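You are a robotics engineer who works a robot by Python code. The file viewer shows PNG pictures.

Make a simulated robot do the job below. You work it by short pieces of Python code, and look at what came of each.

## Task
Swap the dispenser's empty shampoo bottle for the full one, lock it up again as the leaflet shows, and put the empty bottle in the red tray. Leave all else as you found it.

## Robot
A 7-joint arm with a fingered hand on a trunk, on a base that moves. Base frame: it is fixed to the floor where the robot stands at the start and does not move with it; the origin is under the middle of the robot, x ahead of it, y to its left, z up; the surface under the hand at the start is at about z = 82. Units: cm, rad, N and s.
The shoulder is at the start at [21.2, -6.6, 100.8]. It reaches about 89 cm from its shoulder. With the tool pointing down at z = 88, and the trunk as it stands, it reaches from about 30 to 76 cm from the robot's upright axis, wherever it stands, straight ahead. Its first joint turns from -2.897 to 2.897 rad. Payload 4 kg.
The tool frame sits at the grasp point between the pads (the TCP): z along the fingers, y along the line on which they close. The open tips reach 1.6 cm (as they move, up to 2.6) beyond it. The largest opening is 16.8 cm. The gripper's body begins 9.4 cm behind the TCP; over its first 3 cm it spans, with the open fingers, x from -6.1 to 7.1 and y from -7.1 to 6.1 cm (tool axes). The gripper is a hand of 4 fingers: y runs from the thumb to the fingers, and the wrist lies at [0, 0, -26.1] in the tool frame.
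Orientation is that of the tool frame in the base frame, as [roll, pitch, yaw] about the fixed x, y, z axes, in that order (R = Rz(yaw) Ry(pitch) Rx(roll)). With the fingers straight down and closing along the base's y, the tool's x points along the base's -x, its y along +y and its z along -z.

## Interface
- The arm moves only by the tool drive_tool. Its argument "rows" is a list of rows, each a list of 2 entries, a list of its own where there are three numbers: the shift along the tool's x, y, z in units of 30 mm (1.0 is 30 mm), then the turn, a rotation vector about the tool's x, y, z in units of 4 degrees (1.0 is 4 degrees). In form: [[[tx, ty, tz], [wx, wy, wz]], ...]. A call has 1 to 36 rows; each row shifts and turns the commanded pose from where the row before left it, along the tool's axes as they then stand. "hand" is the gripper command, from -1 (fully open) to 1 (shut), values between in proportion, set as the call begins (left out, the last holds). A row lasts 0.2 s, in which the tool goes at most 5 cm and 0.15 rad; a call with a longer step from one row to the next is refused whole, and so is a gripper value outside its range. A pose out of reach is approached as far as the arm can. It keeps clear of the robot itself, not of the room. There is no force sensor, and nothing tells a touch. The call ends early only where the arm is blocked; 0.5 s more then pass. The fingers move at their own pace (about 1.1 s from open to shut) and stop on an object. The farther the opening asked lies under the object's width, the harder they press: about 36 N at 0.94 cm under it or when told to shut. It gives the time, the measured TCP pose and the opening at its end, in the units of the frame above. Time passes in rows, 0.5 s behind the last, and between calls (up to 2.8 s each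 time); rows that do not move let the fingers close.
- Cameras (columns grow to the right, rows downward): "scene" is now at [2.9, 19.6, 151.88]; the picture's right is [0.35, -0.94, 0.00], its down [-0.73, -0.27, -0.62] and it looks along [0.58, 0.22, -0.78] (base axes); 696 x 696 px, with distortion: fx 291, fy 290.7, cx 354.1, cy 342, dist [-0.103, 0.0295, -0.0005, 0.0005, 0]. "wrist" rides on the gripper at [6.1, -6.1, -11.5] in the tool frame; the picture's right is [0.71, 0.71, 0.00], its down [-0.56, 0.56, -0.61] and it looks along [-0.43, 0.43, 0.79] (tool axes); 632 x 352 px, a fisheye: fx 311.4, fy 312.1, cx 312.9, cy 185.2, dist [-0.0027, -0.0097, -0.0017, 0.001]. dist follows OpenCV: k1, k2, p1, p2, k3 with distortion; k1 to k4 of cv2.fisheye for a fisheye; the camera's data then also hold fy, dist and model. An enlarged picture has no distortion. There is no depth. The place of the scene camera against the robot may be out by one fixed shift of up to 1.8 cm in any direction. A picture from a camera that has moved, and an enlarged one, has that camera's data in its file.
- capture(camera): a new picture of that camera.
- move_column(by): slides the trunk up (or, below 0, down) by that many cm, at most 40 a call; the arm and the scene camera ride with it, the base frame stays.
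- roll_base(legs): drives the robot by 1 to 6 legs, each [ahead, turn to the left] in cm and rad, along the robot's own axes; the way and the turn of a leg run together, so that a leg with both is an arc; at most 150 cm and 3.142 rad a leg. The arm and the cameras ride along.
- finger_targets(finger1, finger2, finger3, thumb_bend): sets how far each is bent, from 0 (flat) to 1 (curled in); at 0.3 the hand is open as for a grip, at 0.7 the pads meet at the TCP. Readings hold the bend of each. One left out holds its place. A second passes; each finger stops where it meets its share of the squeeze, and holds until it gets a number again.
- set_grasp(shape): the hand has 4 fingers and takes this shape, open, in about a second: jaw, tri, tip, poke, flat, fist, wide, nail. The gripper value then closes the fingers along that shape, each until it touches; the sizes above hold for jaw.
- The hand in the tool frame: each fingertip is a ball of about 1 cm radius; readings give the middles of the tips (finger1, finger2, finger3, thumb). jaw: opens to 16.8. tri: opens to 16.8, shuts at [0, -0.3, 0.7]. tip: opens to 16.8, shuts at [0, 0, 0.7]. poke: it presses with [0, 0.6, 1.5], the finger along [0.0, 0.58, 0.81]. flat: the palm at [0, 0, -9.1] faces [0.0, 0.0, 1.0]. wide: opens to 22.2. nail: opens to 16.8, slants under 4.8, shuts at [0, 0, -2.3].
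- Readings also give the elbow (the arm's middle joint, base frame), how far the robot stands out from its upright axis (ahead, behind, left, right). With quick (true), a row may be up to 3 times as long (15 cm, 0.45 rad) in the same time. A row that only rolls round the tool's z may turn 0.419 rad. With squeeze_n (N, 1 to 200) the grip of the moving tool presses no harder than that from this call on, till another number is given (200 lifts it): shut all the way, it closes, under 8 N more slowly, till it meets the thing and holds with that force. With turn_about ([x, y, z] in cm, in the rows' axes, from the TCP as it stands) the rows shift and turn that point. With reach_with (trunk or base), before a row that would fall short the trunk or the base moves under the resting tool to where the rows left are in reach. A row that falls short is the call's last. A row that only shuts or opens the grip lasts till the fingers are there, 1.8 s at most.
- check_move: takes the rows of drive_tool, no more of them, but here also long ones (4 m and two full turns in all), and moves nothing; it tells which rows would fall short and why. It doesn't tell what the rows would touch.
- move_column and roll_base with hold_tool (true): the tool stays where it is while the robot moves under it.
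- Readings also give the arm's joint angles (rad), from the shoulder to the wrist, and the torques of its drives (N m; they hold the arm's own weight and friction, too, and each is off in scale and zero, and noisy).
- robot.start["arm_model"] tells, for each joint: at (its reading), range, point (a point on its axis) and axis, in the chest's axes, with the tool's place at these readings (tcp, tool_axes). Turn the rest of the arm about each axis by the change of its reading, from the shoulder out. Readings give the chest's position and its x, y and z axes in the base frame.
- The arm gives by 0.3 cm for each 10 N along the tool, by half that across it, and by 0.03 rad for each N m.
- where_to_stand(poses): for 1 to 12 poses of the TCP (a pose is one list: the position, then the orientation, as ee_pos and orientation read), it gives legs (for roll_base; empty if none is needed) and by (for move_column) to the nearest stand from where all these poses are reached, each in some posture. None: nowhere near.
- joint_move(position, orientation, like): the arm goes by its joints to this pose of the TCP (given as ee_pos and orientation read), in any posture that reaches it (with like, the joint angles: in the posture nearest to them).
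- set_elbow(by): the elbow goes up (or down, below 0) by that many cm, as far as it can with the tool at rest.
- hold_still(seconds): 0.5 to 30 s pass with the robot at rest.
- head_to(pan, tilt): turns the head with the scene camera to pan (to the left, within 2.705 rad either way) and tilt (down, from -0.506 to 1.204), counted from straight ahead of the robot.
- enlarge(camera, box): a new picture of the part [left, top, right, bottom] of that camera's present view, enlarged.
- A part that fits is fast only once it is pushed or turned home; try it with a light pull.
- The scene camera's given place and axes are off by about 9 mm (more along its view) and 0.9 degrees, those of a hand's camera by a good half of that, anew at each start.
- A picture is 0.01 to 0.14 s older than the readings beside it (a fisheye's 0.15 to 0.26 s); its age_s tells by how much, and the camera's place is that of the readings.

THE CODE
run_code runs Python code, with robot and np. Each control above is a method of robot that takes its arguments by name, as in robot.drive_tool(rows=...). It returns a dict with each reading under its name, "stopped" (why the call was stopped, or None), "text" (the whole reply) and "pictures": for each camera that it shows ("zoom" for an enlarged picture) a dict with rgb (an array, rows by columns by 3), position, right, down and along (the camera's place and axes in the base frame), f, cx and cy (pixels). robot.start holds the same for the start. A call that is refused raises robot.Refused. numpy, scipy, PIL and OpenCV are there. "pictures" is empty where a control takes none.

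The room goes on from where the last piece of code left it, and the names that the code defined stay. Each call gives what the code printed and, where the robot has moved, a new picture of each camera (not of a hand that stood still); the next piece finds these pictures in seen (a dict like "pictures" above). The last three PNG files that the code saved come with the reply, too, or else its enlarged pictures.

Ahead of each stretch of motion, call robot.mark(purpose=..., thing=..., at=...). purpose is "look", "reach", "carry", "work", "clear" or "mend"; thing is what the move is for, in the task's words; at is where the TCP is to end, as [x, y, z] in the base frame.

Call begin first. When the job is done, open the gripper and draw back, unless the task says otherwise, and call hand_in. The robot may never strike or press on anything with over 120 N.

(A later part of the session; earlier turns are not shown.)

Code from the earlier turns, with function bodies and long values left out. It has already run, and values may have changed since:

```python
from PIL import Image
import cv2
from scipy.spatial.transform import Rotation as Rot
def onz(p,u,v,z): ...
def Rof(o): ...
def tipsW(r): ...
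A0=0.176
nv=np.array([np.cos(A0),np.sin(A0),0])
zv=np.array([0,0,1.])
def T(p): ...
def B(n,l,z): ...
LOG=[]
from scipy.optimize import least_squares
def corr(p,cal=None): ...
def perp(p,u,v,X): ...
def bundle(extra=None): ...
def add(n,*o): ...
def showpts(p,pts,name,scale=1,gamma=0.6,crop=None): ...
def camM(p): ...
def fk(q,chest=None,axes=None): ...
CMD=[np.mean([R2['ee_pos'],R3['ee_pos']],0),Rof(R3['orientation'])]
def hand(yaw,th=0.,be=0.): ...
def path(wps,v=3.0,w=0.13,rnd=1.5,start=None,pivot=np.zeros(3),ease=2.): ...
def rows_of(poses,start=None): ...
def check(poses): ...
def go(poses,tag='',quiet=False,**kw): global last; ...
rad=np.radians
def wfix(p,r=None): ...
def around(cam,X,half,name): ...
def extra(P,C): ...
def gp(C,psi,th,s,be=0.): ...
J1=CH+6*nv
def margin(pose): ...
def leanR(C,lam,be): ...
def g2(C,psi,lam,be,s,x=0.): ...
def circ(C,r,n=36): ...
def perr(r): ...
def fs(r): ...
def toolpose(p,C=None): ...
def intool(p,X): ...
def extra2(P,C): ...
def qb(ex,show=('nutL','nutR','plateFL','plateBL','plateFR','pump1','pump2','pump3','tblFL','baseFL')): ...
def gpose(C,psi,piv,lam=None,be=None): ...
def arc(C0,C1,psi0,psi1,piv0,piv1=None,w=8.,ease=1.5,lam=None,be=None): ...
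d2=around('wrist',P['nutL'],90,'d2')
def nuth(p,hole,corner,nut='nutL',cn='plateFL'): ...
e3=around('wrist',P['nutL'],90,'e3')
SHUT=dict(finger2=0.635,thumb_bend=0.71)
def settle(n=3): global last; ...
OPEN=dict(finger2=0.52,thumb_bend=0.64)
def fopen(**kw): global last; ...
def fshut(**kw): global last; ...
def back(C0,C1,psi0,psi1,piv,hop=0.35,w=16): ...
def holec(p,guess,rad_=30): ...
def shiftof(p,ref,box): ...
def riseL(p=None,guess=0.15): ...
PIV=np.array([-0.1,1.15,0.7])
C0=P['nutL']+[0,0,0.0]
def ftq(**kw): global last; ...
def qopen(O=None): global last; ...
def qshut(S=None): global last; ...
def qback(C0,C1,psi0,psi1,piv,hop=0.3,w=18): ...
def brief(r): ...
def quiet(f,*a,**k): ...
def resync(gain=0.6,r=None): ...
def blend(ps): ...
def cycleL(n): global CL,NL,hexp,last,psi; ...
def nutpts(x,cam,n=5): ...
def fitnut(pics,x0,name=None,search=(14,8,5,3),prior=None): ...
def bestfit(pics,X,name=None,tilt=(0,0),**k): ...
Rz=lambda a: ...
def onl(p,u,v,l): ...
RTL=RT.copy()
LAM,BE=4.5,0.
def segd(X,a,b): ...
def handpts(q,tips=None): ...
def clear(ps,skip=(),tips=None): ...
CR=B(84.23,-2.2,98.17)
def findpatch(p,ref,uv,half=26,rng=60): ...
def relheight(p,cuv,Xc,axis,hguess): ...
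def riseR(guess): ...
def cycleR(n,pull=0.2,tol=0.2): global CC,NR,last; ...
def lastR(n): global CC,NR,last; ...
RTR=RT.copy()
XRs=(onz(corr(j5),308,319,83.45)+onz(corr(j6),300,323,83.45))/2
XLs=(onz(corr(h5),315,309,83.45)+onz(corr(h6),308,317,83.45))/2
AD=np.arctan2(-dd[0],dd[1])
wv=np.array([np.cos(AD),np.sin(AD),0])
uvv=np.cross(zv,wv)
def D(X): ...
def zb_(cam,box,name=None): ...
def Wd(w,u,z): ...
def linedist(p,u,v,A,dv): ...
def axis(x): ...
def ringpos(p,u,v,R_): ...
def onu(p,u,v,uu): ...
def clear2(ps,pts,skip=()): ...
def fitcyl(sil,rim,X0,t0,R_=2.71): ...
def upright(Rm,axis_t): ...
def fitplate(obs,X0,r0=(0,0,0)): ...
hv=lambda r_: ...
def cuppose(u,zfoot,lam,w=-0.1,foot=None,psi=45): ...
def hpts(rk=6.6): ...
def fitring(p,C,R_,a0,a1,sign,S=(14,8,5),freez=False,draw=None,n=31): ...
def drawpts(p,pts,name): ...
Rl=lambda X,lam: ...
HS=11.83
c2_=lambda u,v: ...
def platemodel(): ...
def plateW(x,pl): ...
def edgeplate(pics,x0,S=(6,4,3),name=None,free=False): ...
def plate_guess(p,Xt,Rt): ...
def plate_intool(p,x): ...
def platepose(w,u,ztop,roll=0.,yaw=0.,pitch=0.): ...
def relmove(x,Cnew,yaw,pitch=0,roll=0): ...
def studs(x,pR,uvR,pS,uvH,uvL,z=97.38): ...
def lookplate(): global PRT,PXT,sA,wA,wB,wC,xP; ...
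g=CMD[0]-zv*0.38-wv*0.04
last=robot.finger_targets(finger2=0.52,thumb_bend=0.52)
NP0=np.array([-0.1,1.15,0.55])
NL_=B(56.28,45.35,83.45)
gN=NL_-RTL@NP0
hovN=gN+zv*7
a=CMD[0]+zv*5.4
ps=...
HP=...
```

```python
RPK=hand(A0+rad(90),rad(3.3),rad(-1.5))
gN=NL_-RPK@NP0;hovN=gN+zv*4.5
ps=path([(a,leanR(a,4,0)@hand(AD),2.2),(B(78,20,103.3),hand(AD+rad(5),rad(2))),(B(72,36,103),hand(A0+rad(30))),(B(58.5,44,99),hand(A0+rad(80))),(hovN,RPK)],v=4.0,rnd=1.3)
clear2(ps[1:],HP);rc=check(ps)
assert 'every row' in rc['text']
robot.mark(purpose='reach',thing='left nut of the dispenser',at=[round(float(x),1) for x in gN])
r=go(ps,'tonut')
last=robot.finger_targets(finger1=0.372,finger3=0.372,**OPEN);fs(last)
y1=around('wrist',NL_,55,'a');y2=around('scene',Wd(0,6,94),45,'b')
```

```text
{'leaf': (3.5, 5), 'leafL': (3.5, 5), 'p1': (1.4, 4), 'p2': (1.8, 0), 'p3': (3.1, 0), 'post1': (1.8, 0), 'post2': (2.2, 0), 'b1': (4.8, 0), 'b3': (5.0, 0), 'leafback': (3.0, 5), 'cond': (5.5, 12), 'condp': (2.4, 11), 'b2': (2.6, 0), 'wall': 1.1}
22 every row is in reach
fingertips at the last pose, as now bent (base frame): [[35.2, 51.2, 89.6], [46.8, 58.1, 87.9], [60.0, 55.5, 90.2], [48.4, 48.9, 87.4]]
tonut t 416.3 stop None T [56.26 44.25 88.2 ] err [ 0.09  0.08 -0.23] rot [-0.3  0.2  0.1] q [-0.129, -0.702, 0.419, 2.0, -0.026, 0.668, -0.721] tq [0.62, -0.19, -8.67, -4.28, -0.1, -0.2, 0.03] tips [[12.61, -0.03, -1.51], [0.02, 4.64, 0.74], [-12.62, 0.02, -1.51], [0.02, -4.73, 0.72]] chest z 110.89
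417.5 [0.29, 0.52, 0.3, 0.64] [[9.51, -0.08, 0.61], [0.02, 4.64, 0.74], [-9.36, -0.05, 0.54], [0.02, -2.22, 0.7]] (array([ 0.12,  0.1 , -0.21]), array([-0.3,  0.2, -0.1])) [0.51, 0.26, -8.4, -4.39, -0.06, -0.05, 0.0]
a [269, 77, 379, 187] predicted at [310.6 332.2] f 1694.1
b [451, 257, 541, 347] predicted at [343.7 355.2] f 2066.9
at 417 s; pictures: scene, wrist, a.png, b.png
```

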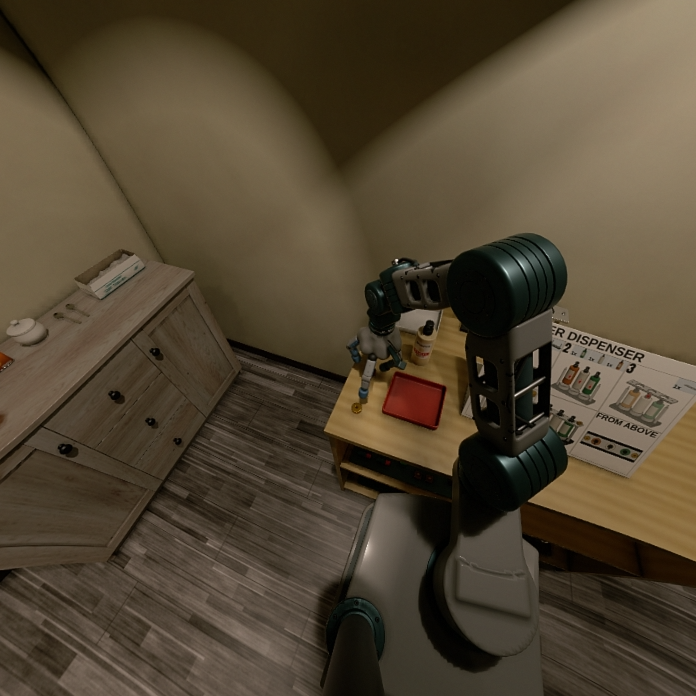

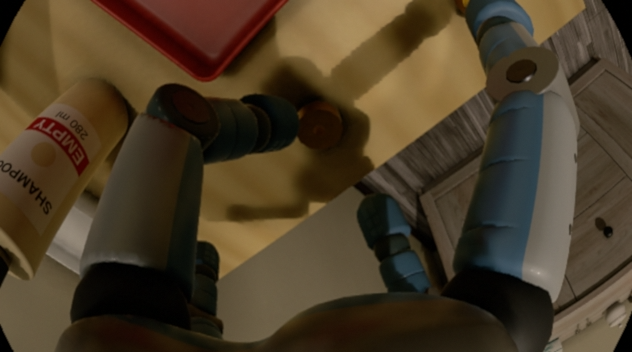

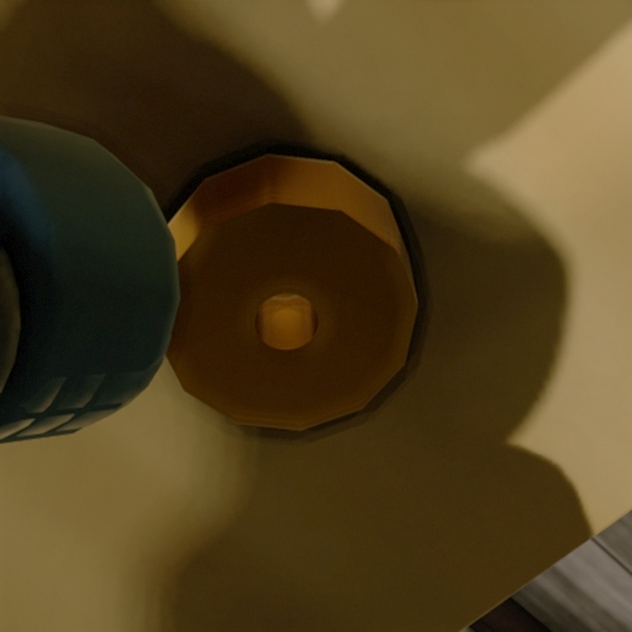

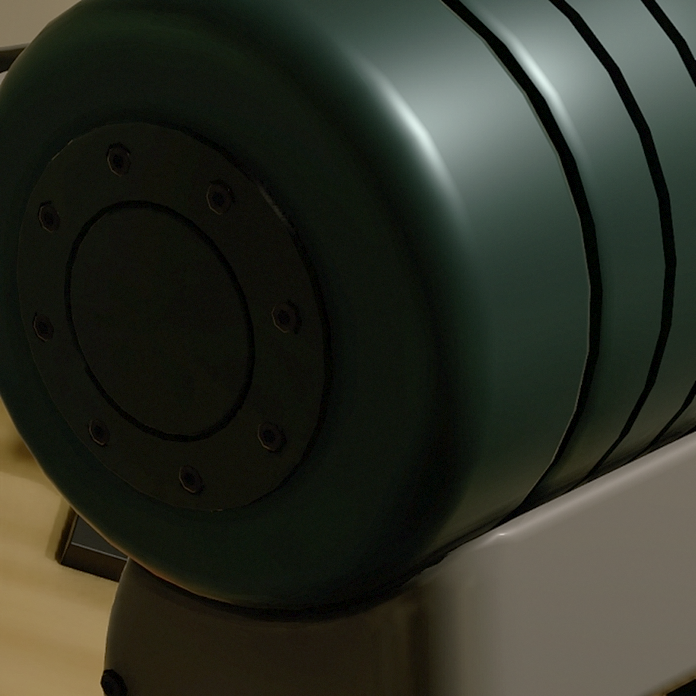

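```python
last=robot.hold_still(seconds=0.5);fs(last)
y1=around('wrist',NL_,55,'a')
vv=[(275,203),(341,209),(394,249),(417,303),(403,365),(363,409),(302,429),(236,422),(186,388)]
q=corr(y1)
for z in (83.45,83.7,83.95):
    Q=np.array([onz(q,u,v,z) for u,v in vv]);so=least_squares(lambda x:np.linalg.norm(Q[:,:2]-x[:2],axis=1)-x[2],[*Q.mean(0)[:2],1.4]);print(z,T([*so.x[:2],z]).round(2),so.x[2].round(3),T(onz(q,287,322,z)).round(2),intool(y1,onz(q,287,322,z)).round(2))
```

```text
418.0 [0.33, 0.52, 0.34, 0.64] [[8.78, 0.06, 0.56], [0.02, 4.64, 0.74], [-8.44, 0.01, 0.71], [0.02, -2.22, 0.7]] (array([ 0.12,  0.1 , -0.21]), array([-0.3,  0.2, -0.1])) [0.36, 0.15, -8.31, -4.38, -0.02, -0.04, -0.03]
a [269, 77, 379, 187] predicted at [310.7 332.5] f 1694.1
83.45 [56.36 45.08 83.45] 1.384 [56.37 45.08 83.45] [0.06 0.55 4.75]
83.7 [56.26 44.97 83.7 ] 1.362 [56.27 44.96 83.7 ] [0.15 0.45 4.49]
83.95 [56.16 44.86 83.95] 1.34 [56.17 44.85 83.95] [0.25 0.35 4.23]
at 418 s; pictures: scene, wrist, a.png
```

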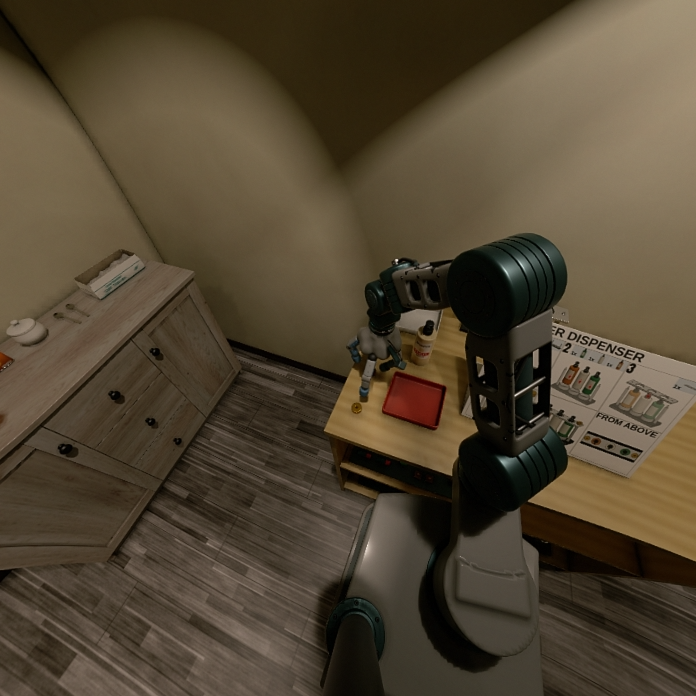

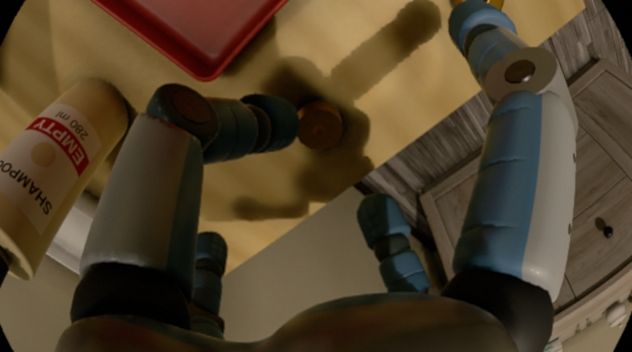

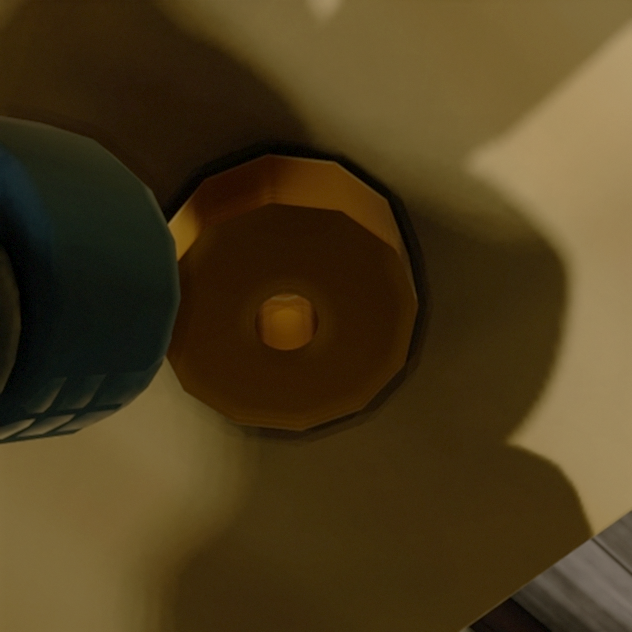

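```python
resync(0.8)
NL_=B(56.35,45.12,83.45);gN=NL_-RPK@NP0+zv*0.08
robot.mark(purpose='reach',thing='left nut of the dispenser',at=[round(float(x),1) for x in gN])
r=go(path([(gN+zv*1.0,RPK,1.4),(gN,RPK,0.6)],rnd=0.5,ease=1.5),'down',squeeze_n=200);print(tipsW(r)[:,2].round(2))
y2=around('wrist',NL_,70,'a');x=bestfit([y2],NL_);print(intool(y2,x[:3]))
```

```text
down t 419.6 stop None T [56.32 43.91 84.17] err [ 0.08 -0.03  0.16] rot [-0.3  0.2  0.1] q [-0.126, -0.702, 0.522, 2.019, -0.024, 0.546, -0.728] tq [0.49, 0.19, -8.84, -3.9, 0.0, 0.04, -0.05] tips [[8.02, -0.05, 0.64], [0.02, 4.64, 0.74], [-7.87, -0.01, 0.66], [0.02, -2.22, 0.7]] chest z 110.89
[83.35 83.67 83.68 83.35]
a [255, 107, 395, 247] predicted at [321.4 320.5] f 1349.8
nut top [56.5  45.25 83.33] tilt(about n,l) deg [-0.7  0. ] phase 2.2 n [73] med res 0.44 off []
[-0.168  1.231  0.869]
at 420 s; pictures: scene, wrist, a.png
```

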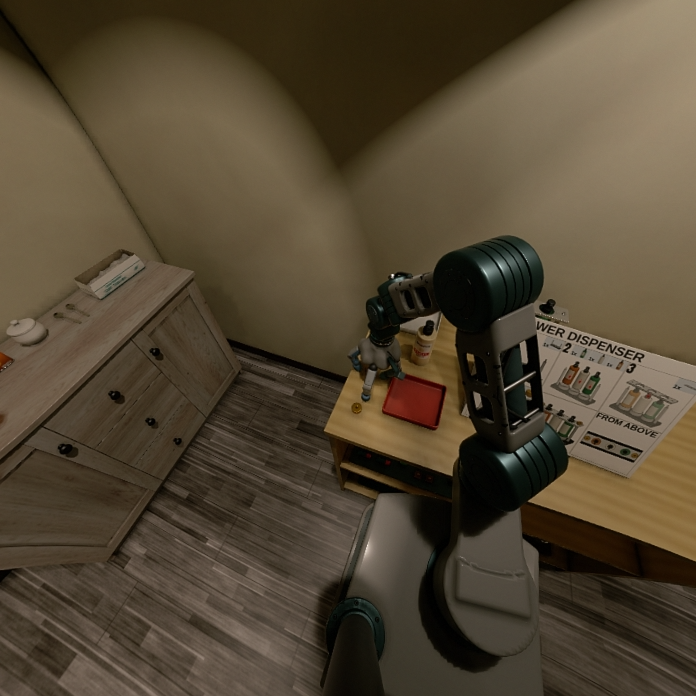

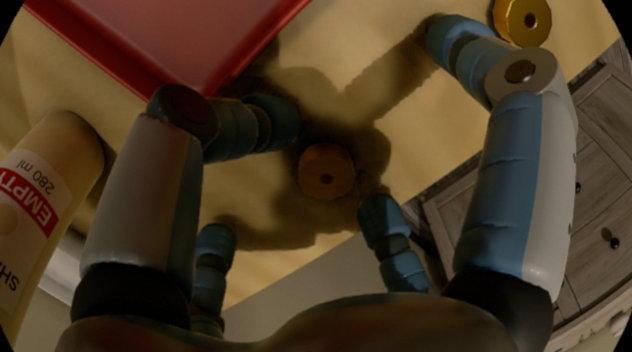

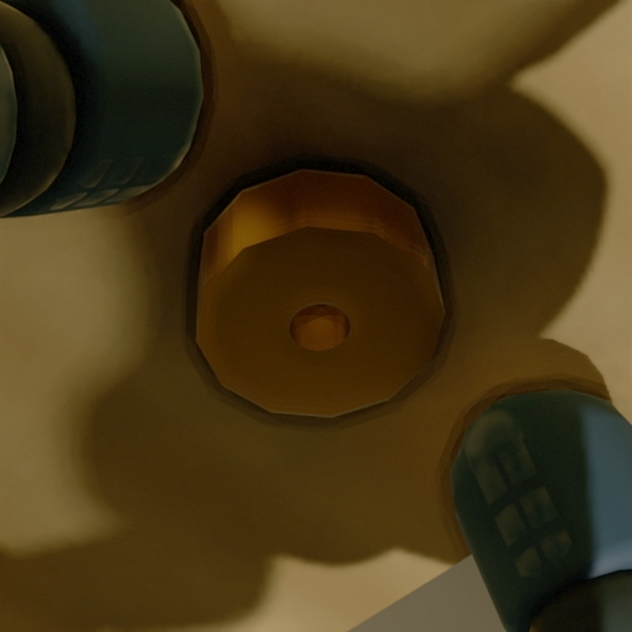

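```python
g=CMD[0]-zv*0.24+nv*0.03
r=go([(g,CMD[1].copy())],'down');print(tipsW(r)[:,2].round(2))
qshut();fs(last)
y3=around('wrist',NL_,70,'a');x=bestfit([y3],NL_,name='b');print(intool(y3,x[:3]))
```

```text
down t 420.1 stop None T [56.31 44.03 83.91] err [0.04 0.09 0.14] rot [-0.3  0.2 -0.1] q [-0.126, -0.7, 0.529, 2.018, -0.024, 0.539, -0.728] tq [0.26, 0.26, -8.78, -3.97, -0.03, -0.16, -0.05] tips [[8.02, -0.05, 0.64], [0.02, 4.64, 0.74], [-7.87, -0.01, 0.66], [0.02, -2.22, 0.7]] chest z 110.89
[83.09 83.41 83.42 83.09]
421.4 [0.37, 0.59, 0.37, 0.7] [[8.02, -0.05, 0.64], [-0.01, 2.9, 0.9], [-7.87, -0.01, 0.66], [0.03, -0.89, 0.7]] (array([-0.12,  0.14,  0.27]), array([-0.2,  0.2, -0.1])) [0.57, 0.23, -7.99, -2.93, 0.13, 0.11, -0.02]
a [255, 110, 395, 250] predicted at [310.8 315.8] f 1351.1
nut top [56.37 45.   83.31] tilt(about n,l) deg [1.1 0.1] phase 2.6 n [58] med res 0.06 off []
[-0.15   0.911  0.737]
at 421 s; pictures: scene, wrist, a.png, b.png
```

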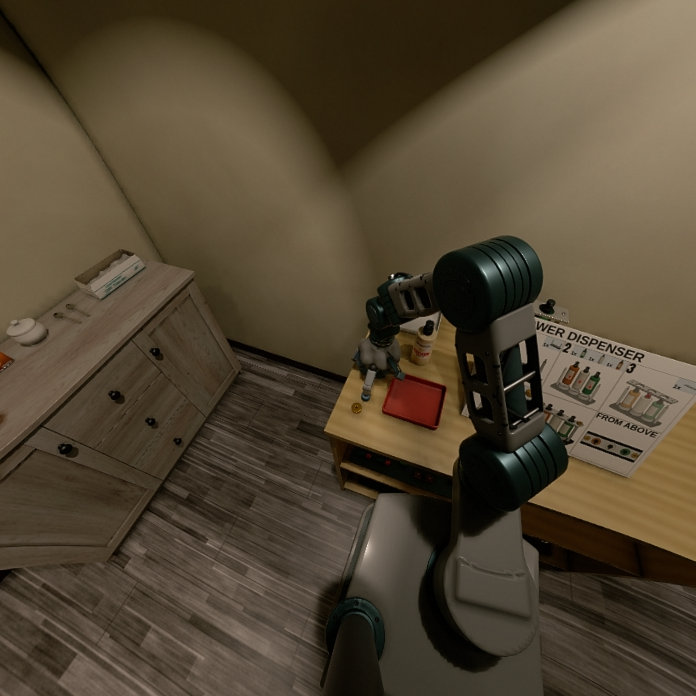

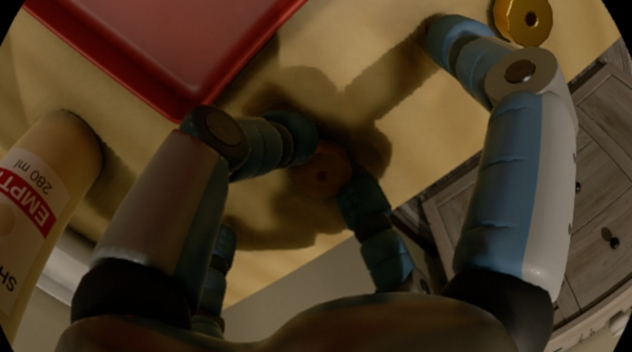

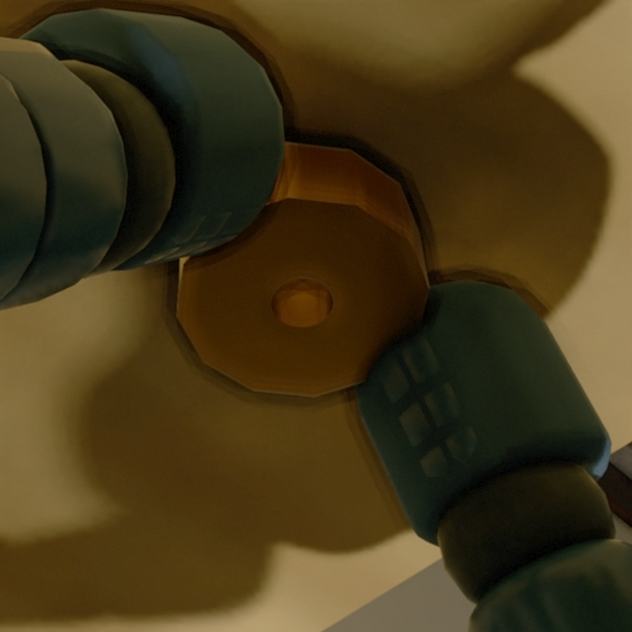

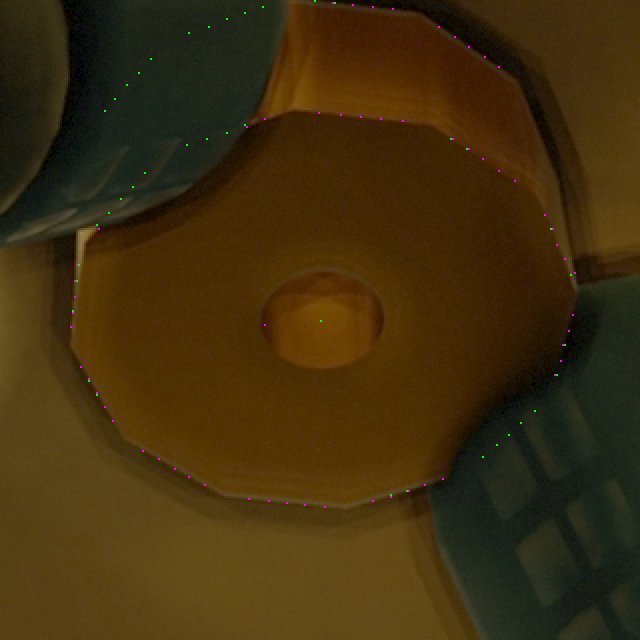

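```python
NXT=intool(y3,x[:3])
robot.mark(purpose='carry',thing='left nut of the dispenser',at=[round(float(v),1) for v in gpose(C0+zv*0.45,42,PIV)[0]])
r=go(path([(CMD[0]+zv*2.0,CMD[1],0.9)],ease=1.5),'lift')
def nutlook(Xt,name='a',half=70):
    X=np.array(last['ee_pos'])+Rof(last['orientation'])@Xt
    p=quiet(around,'wrist',X,half,name);o,Rh=toolpose(p);x=bestfit([p],o+Rh@Xt,name='c');Xt=intool(p,x[:3]);ax=Rh.T@Rot.from_rotvec([x[3],x[4],0]).as_matrix()@zv
    print('in tool',Xt.round(2),'axis',ax.round(3));return p,x,Xt,ax
y4,x,NXT,NAX=nutlook(NXT)
```

```text
lift t 422.7 stop None T [56.19 44.07 85.81] err [-0.07  0.13  0.04] rot [-0.1  0.2 -0.1] q [-0.127, -0.7, 0.475, 2.014, -0.024, 0.597, -0.728] tq [0.62, 0.04, -8.54, -4.18, -0.14, -0.06, -0.01] tips [[8.02, -0.05, 0.64], [0.09, 3.22, 0.97], [-7.87, -0.01, 0.66], [0.0, -0.68, 0.59]] chest z 110.89
nut top [56.47 45.33 85.16] tilt(about n,l) deg [-5.1  1.4] phase 1.5 n [52] med res 0.31 off []
in tool [-0.16  1.24  0.75] axis [-0.046  0.144 -0.988]
at 423 s; pictures: scene, wrist, a.png, c.png
```

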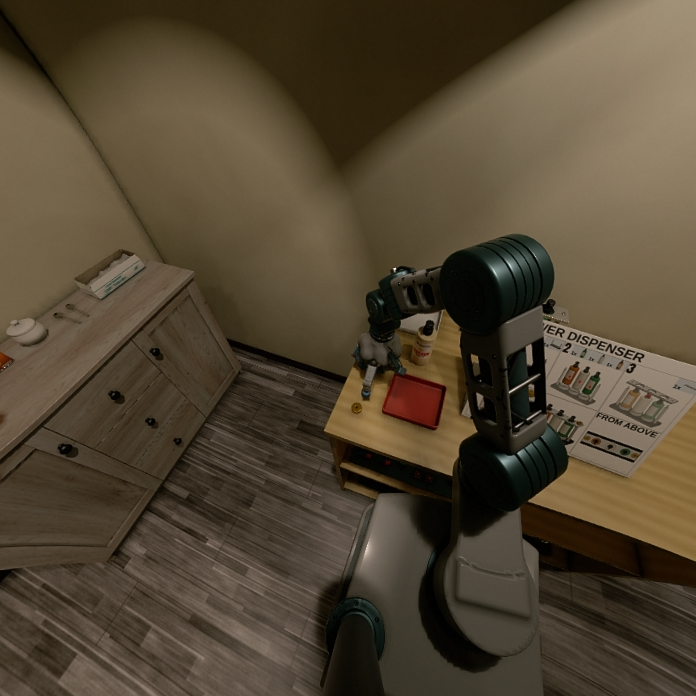

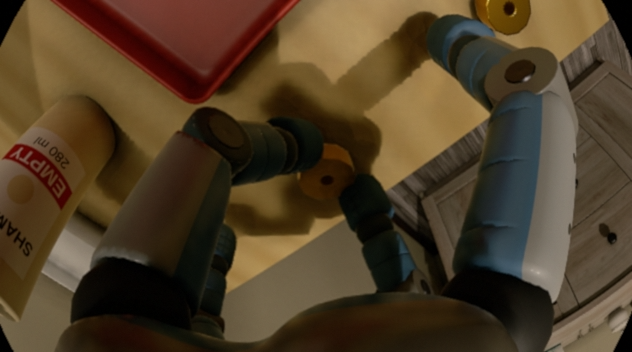

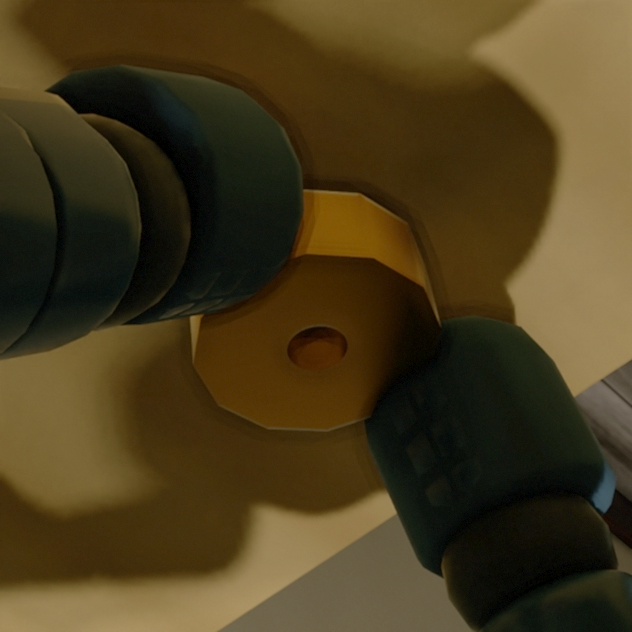

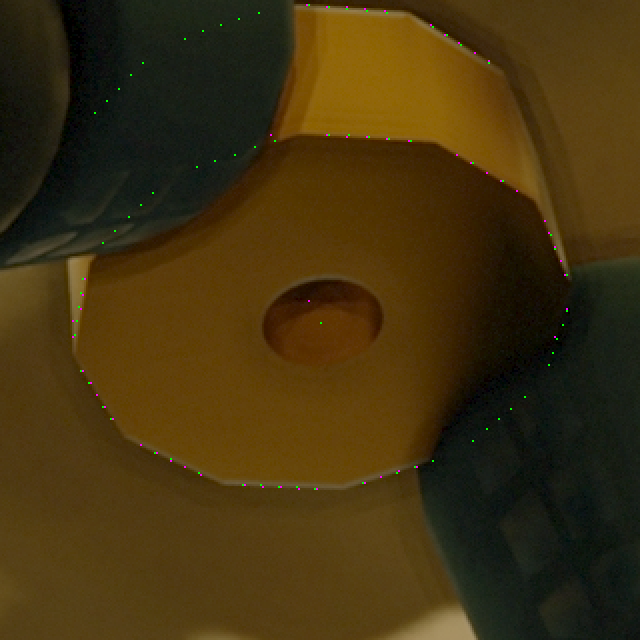

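```python
def nutpose(C,psi,Xt=None,ax=None):
    Rm=upright(hand(AD+rad(psi)),NAX if ax is None else ax);return (C-Rm@(NXT if Xt is None else Xt),Rm)
SLw=Wd(-0.1,11.85,97.45)
pH=nutpose(SLw+zv*3.2,42);print(margin(pH),T(pH[0]))
ps=path([(CMD[0]+zv*8,CMD[1]),(B(63,42,101),hand(A0+rad(75),rad(4))),(B(76,30,103.5),hand(A0+rad(48),rad(6))),(pH[0]+zv*1.3+uvv*0.5-wv*1.0,pH[1],3.),(pH[0],pH[1],1.3)],v=4.0,rnd=1.3)
HN_=[(t+[0,0,0.1],1.3) for t in np.array(last['fingertips'])]+[(np.array(a,float),1.4) for a in ([8,0,-4],[-8,0,-4],[0,6.4,-3.8],[0,-4.8,-3.8])]+[(np.array([7,-7,-12.5]),3.),(np.array([0,0,-26.]),7.5),(np.array([0,0,-16.]),7.3),(NXT+[0,0,0.8],1.5)]
print(len(ps),[round(float(margin(p)),1) for p in ps][-6:]);clear2(ps,HN_);rc=check(ps)
assert 'every row' in rc['text']
r=go(ps,'carry');print([l for l in r['text'].split('\n') if 'reach' in l])
y5,x5,NXT,NAX=nutlook(NXT,half=85);y6=around('scene',SLw+zv*1.5,22,'b')
```

```text
3.4832349025589195 [ 84.818  20.748 101.204]
17 [6.8, 5.8, 4.8, 4.0, 3.6, 3.5]
{'leaf': (5.4, 16), 'leafL': (5.4, 16), 'p1': (1.3, 13), 'p2': (4.3, 16), 'p3': (10.7, 16), 'post1': (1.0, 16), 'post2': (16.0, 16), 'b1': (3.8, 16), 'b3': (11.2, 16), 'leafback': (5.4, 16), 'cond': (6.2, 7), 'condp': (3.3, 7), 'b2': (6.0, 16), 'wall': 3.4}
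17 every row is in reach
fingertips at the last pose, as now bent (base frame): [[74.1, 40.7, 100.2], [82.1, 37.7, 100.8], [85.7, 29.9, 101.0], [79.4, 34.8, 100.6]]
carry t 426.4 stop None T [ 84.67  20.7  101.28] err [-0.15 -0.04  0.08] rot [0.2 0.  0. ] q [0.028, -0.115, 0.749, 0.96, -0.145, 1.283, -0.424] tq [0.39, -0.09, -12.38, -5.8, 0.07, -0.43, -0.05] tips [[8.02, -0.05, 0.64], [0.09, 3.22, 0.97], [-7.87, -0.01, 0.66], [0.01, -0.63, 0.55]] chest z 110.89
[]
nut top [ 85.9   21.37 100.73] tilt(about n,l) deg [0.1 1. ] phase 9.8 n [50] med res 0.37 off []
in tool [-0.2   1.31  0.84] axis [-0.054  0.157 -0.986]
b [460, 262, 504, 306] predicted at [356.1 353.1] f 4126.3
at 426 s; pictures: scene, wrist, a.png, c.png, b.png
```

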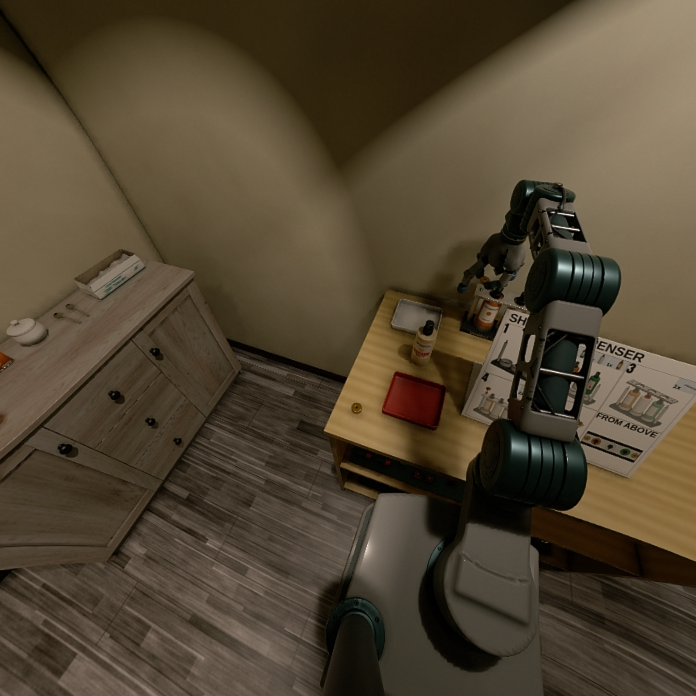

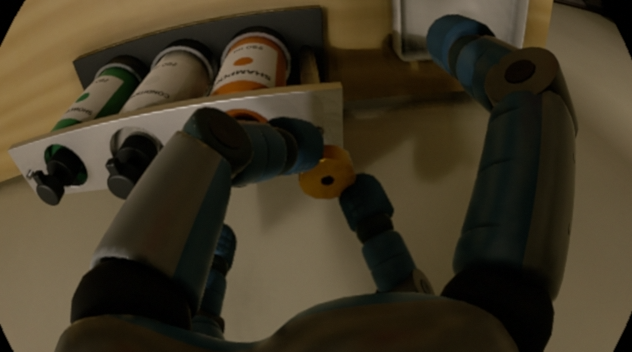

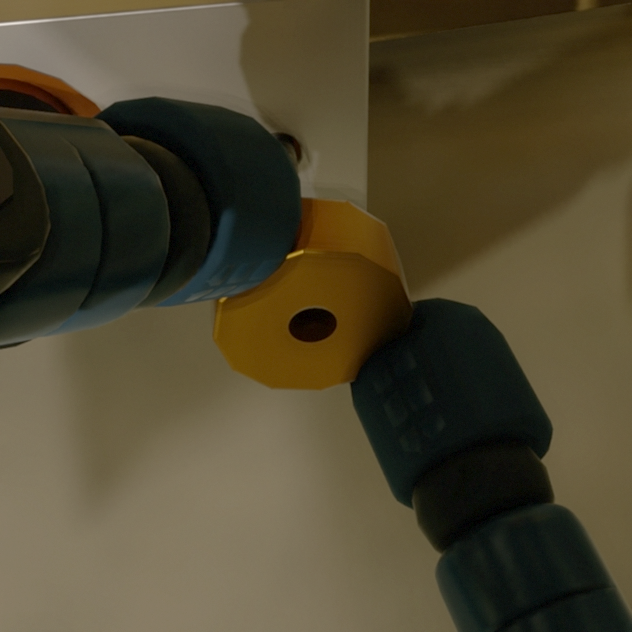

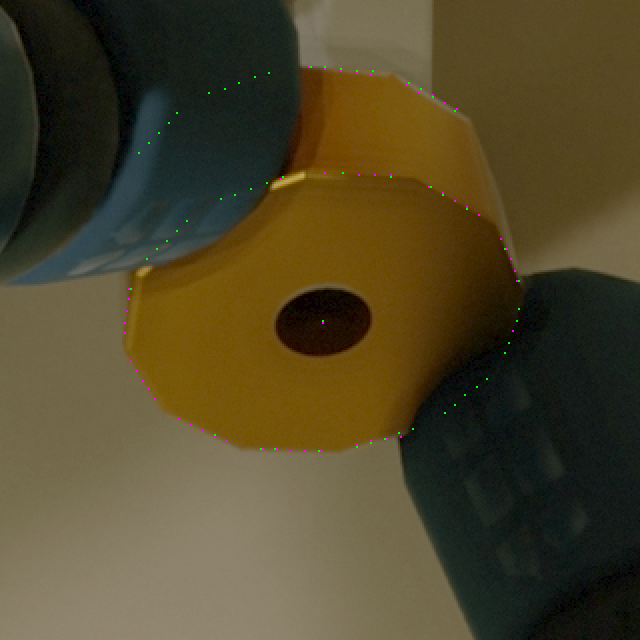

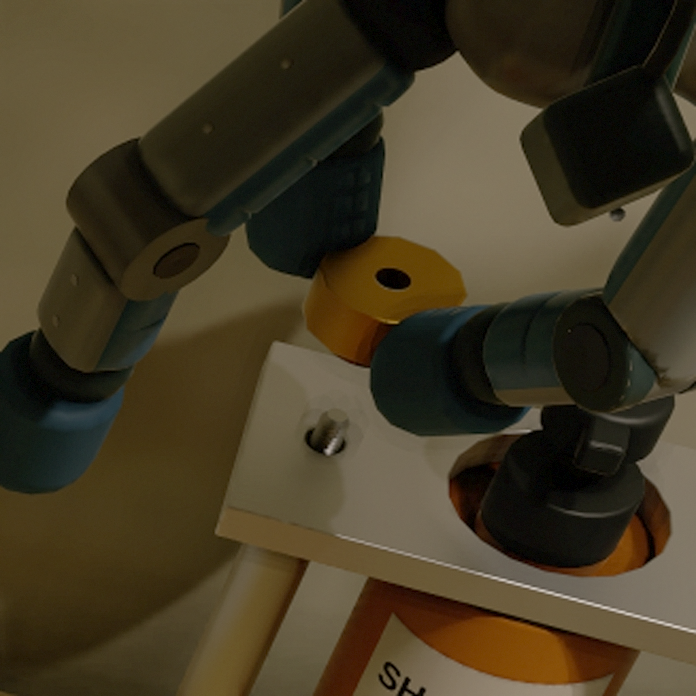

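```python
y7=zb_('wrist',[0,0,400,300],'a')
xS=np.concatenate([T(Wd(-0.1,0.04,96.85)),[0,0,rad(-4.0)]])
x7=edgeplate([y7,y5],xS,S=(12,8,5,3),name='a');print('holes',[D(h).round(2) for h in plateW(x7,[(0,HS,0),(0,-HS,0)])],'nut',D(x5[:3]).round(2))
cands=[(k,v) for k,v in globals().items() if isinstance(v,dict) and 'rgb' in v and v['rgb'].shape[0]==632 and k[0] in 'abcdefghij' and len(k)<=3]
M=Image.new('RGB',(1800,300*((len(cands)+5)//6)))
for i,(k,v) in enumerate(cands):
    im=(255*(v['rgb']/255.)**0.6).astype(np.uint8).copy();im=cv2.resize(im,(300,300));cv2.putText(im,k,(5,25),0,0.9,(0,255,0),2);M.paste(Image.fromarray(im),((i%6)*300,(i//6)*300))
M.save('b.png')
```

```text
plate [84.98  9.39 96.72] rot [ 0.14 -0.15 -3.71] dims [-0.  0.  0.] n [130, 19] med 0.024
holes [array([-0.33, 11.61, 96.75]), array([  0.  , -12.05,  96.69])] nut [ -0.19  11.8  100.73]
at 426 s; pictures: a.png, b.png
```

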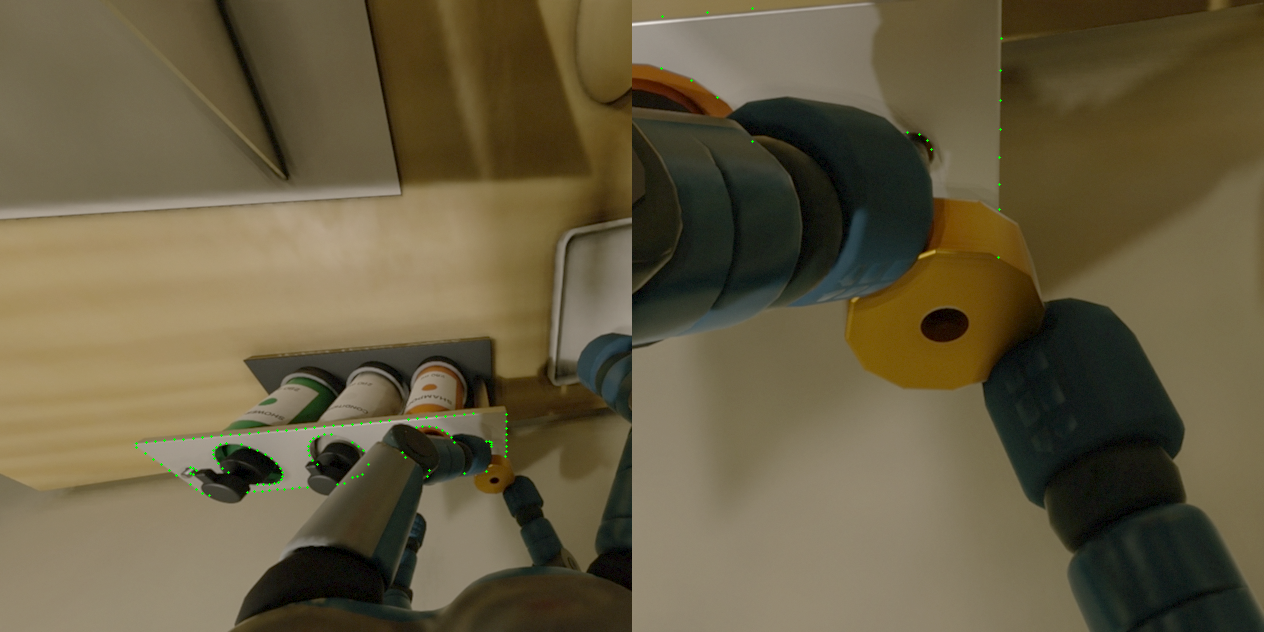

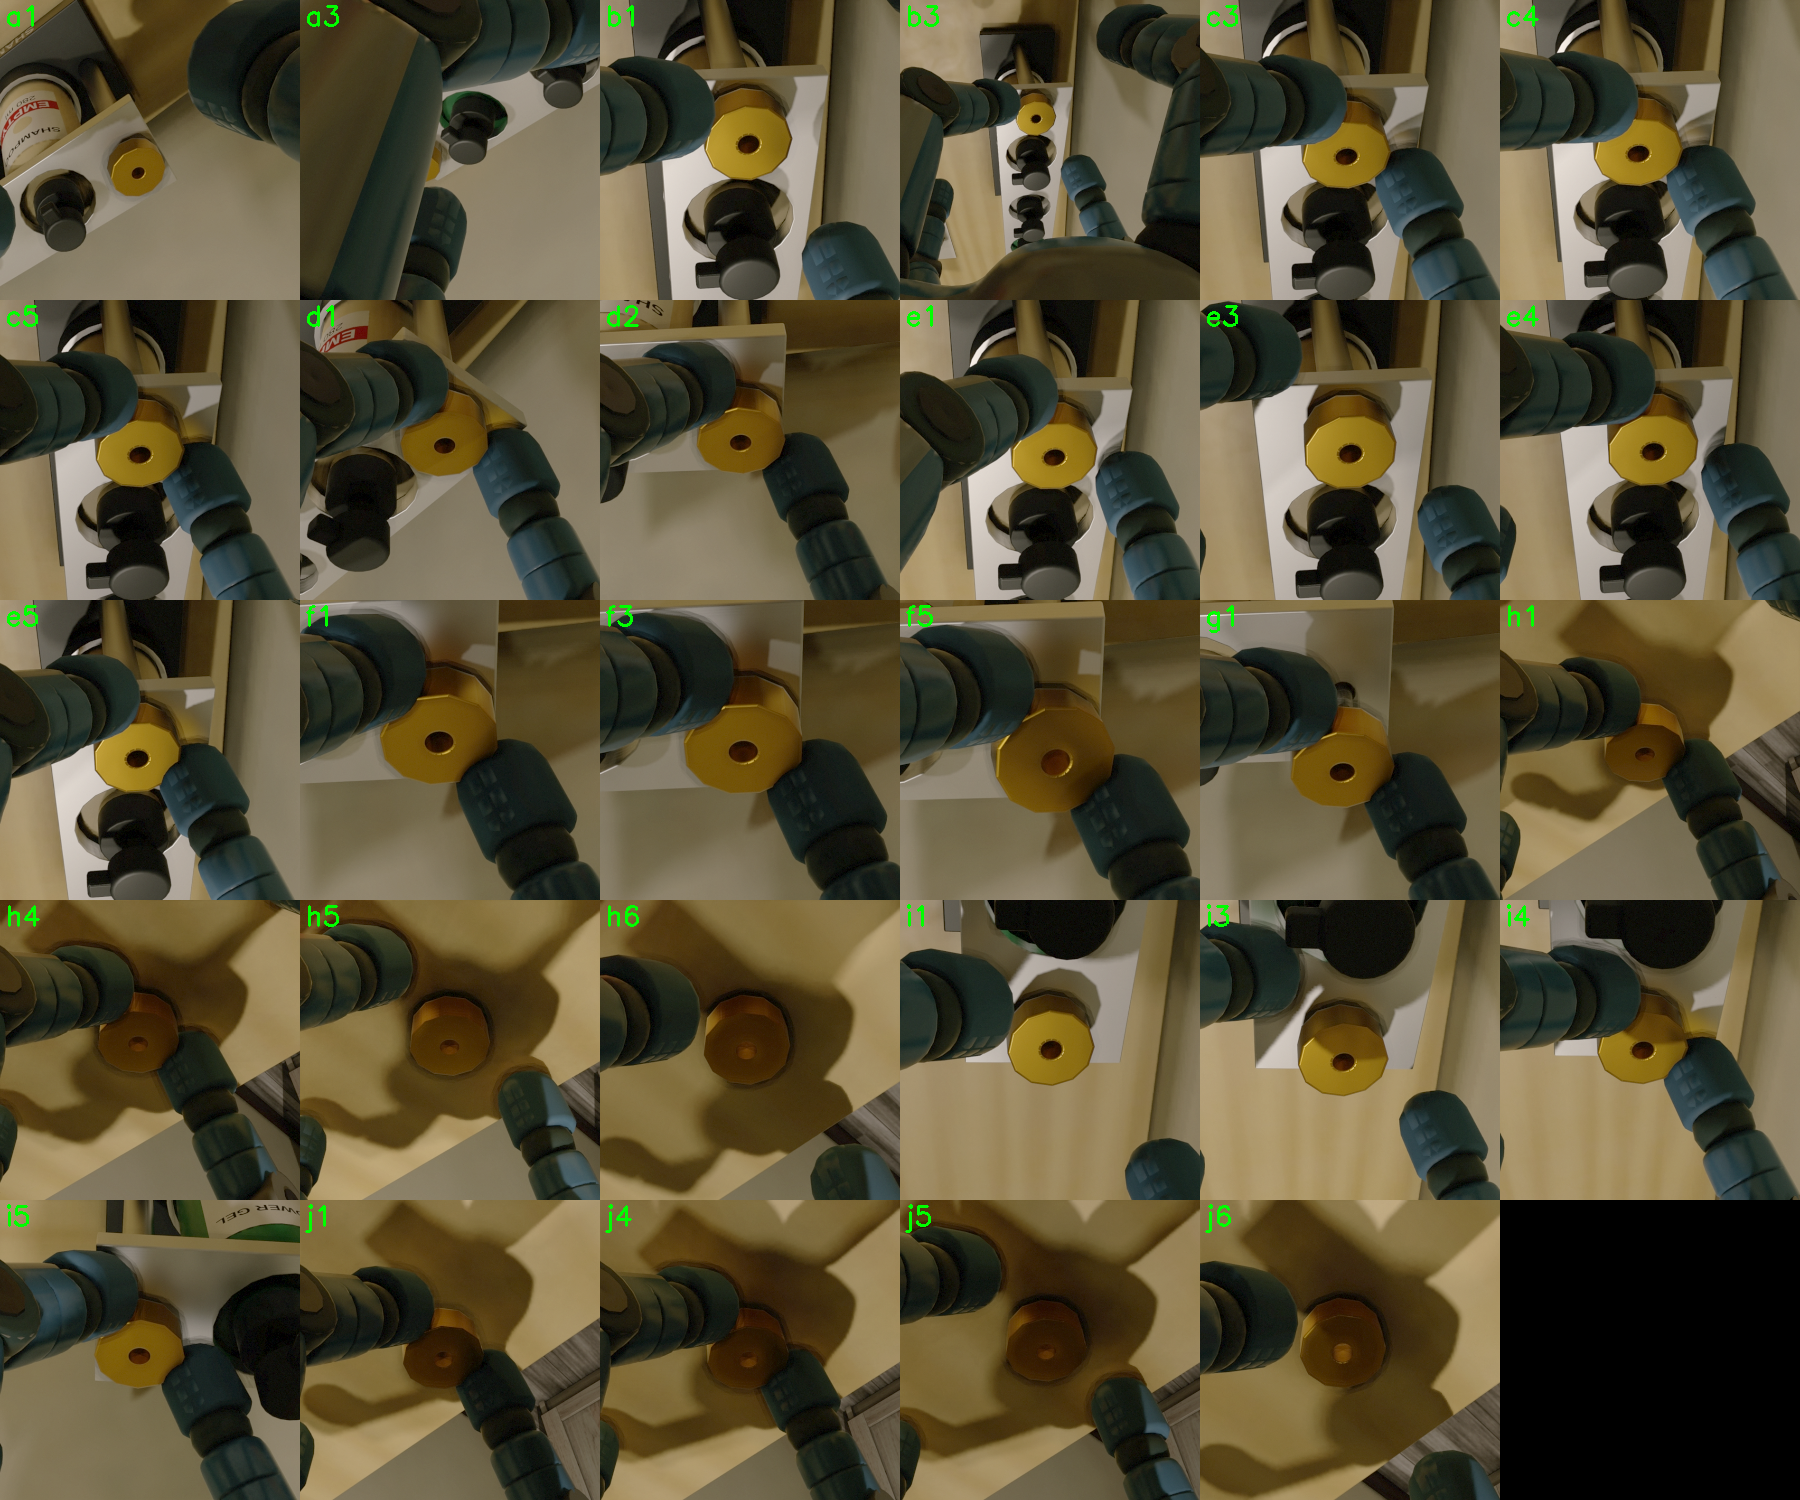

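```python
y8=zb_('wrist',[190,60,390,230])
def big(p,name,g=0.7,sc=2):
    im=(p['rgb']/255.)**g;im=(im-im.min())/(np.percentile(im,99.5)-im.min());Image.fromarray((255*np.clip(im,0,1)).astype(np.uint8)).resize((im.shape[1]*sc,im.shape[0]*sc),Image.BICUBIC).save(name+'.png')
big(y8,'a');big(d2,'b');big(e3,'c')
```

```text
at 426 s; pictures: a.png, b.png, c.png
```

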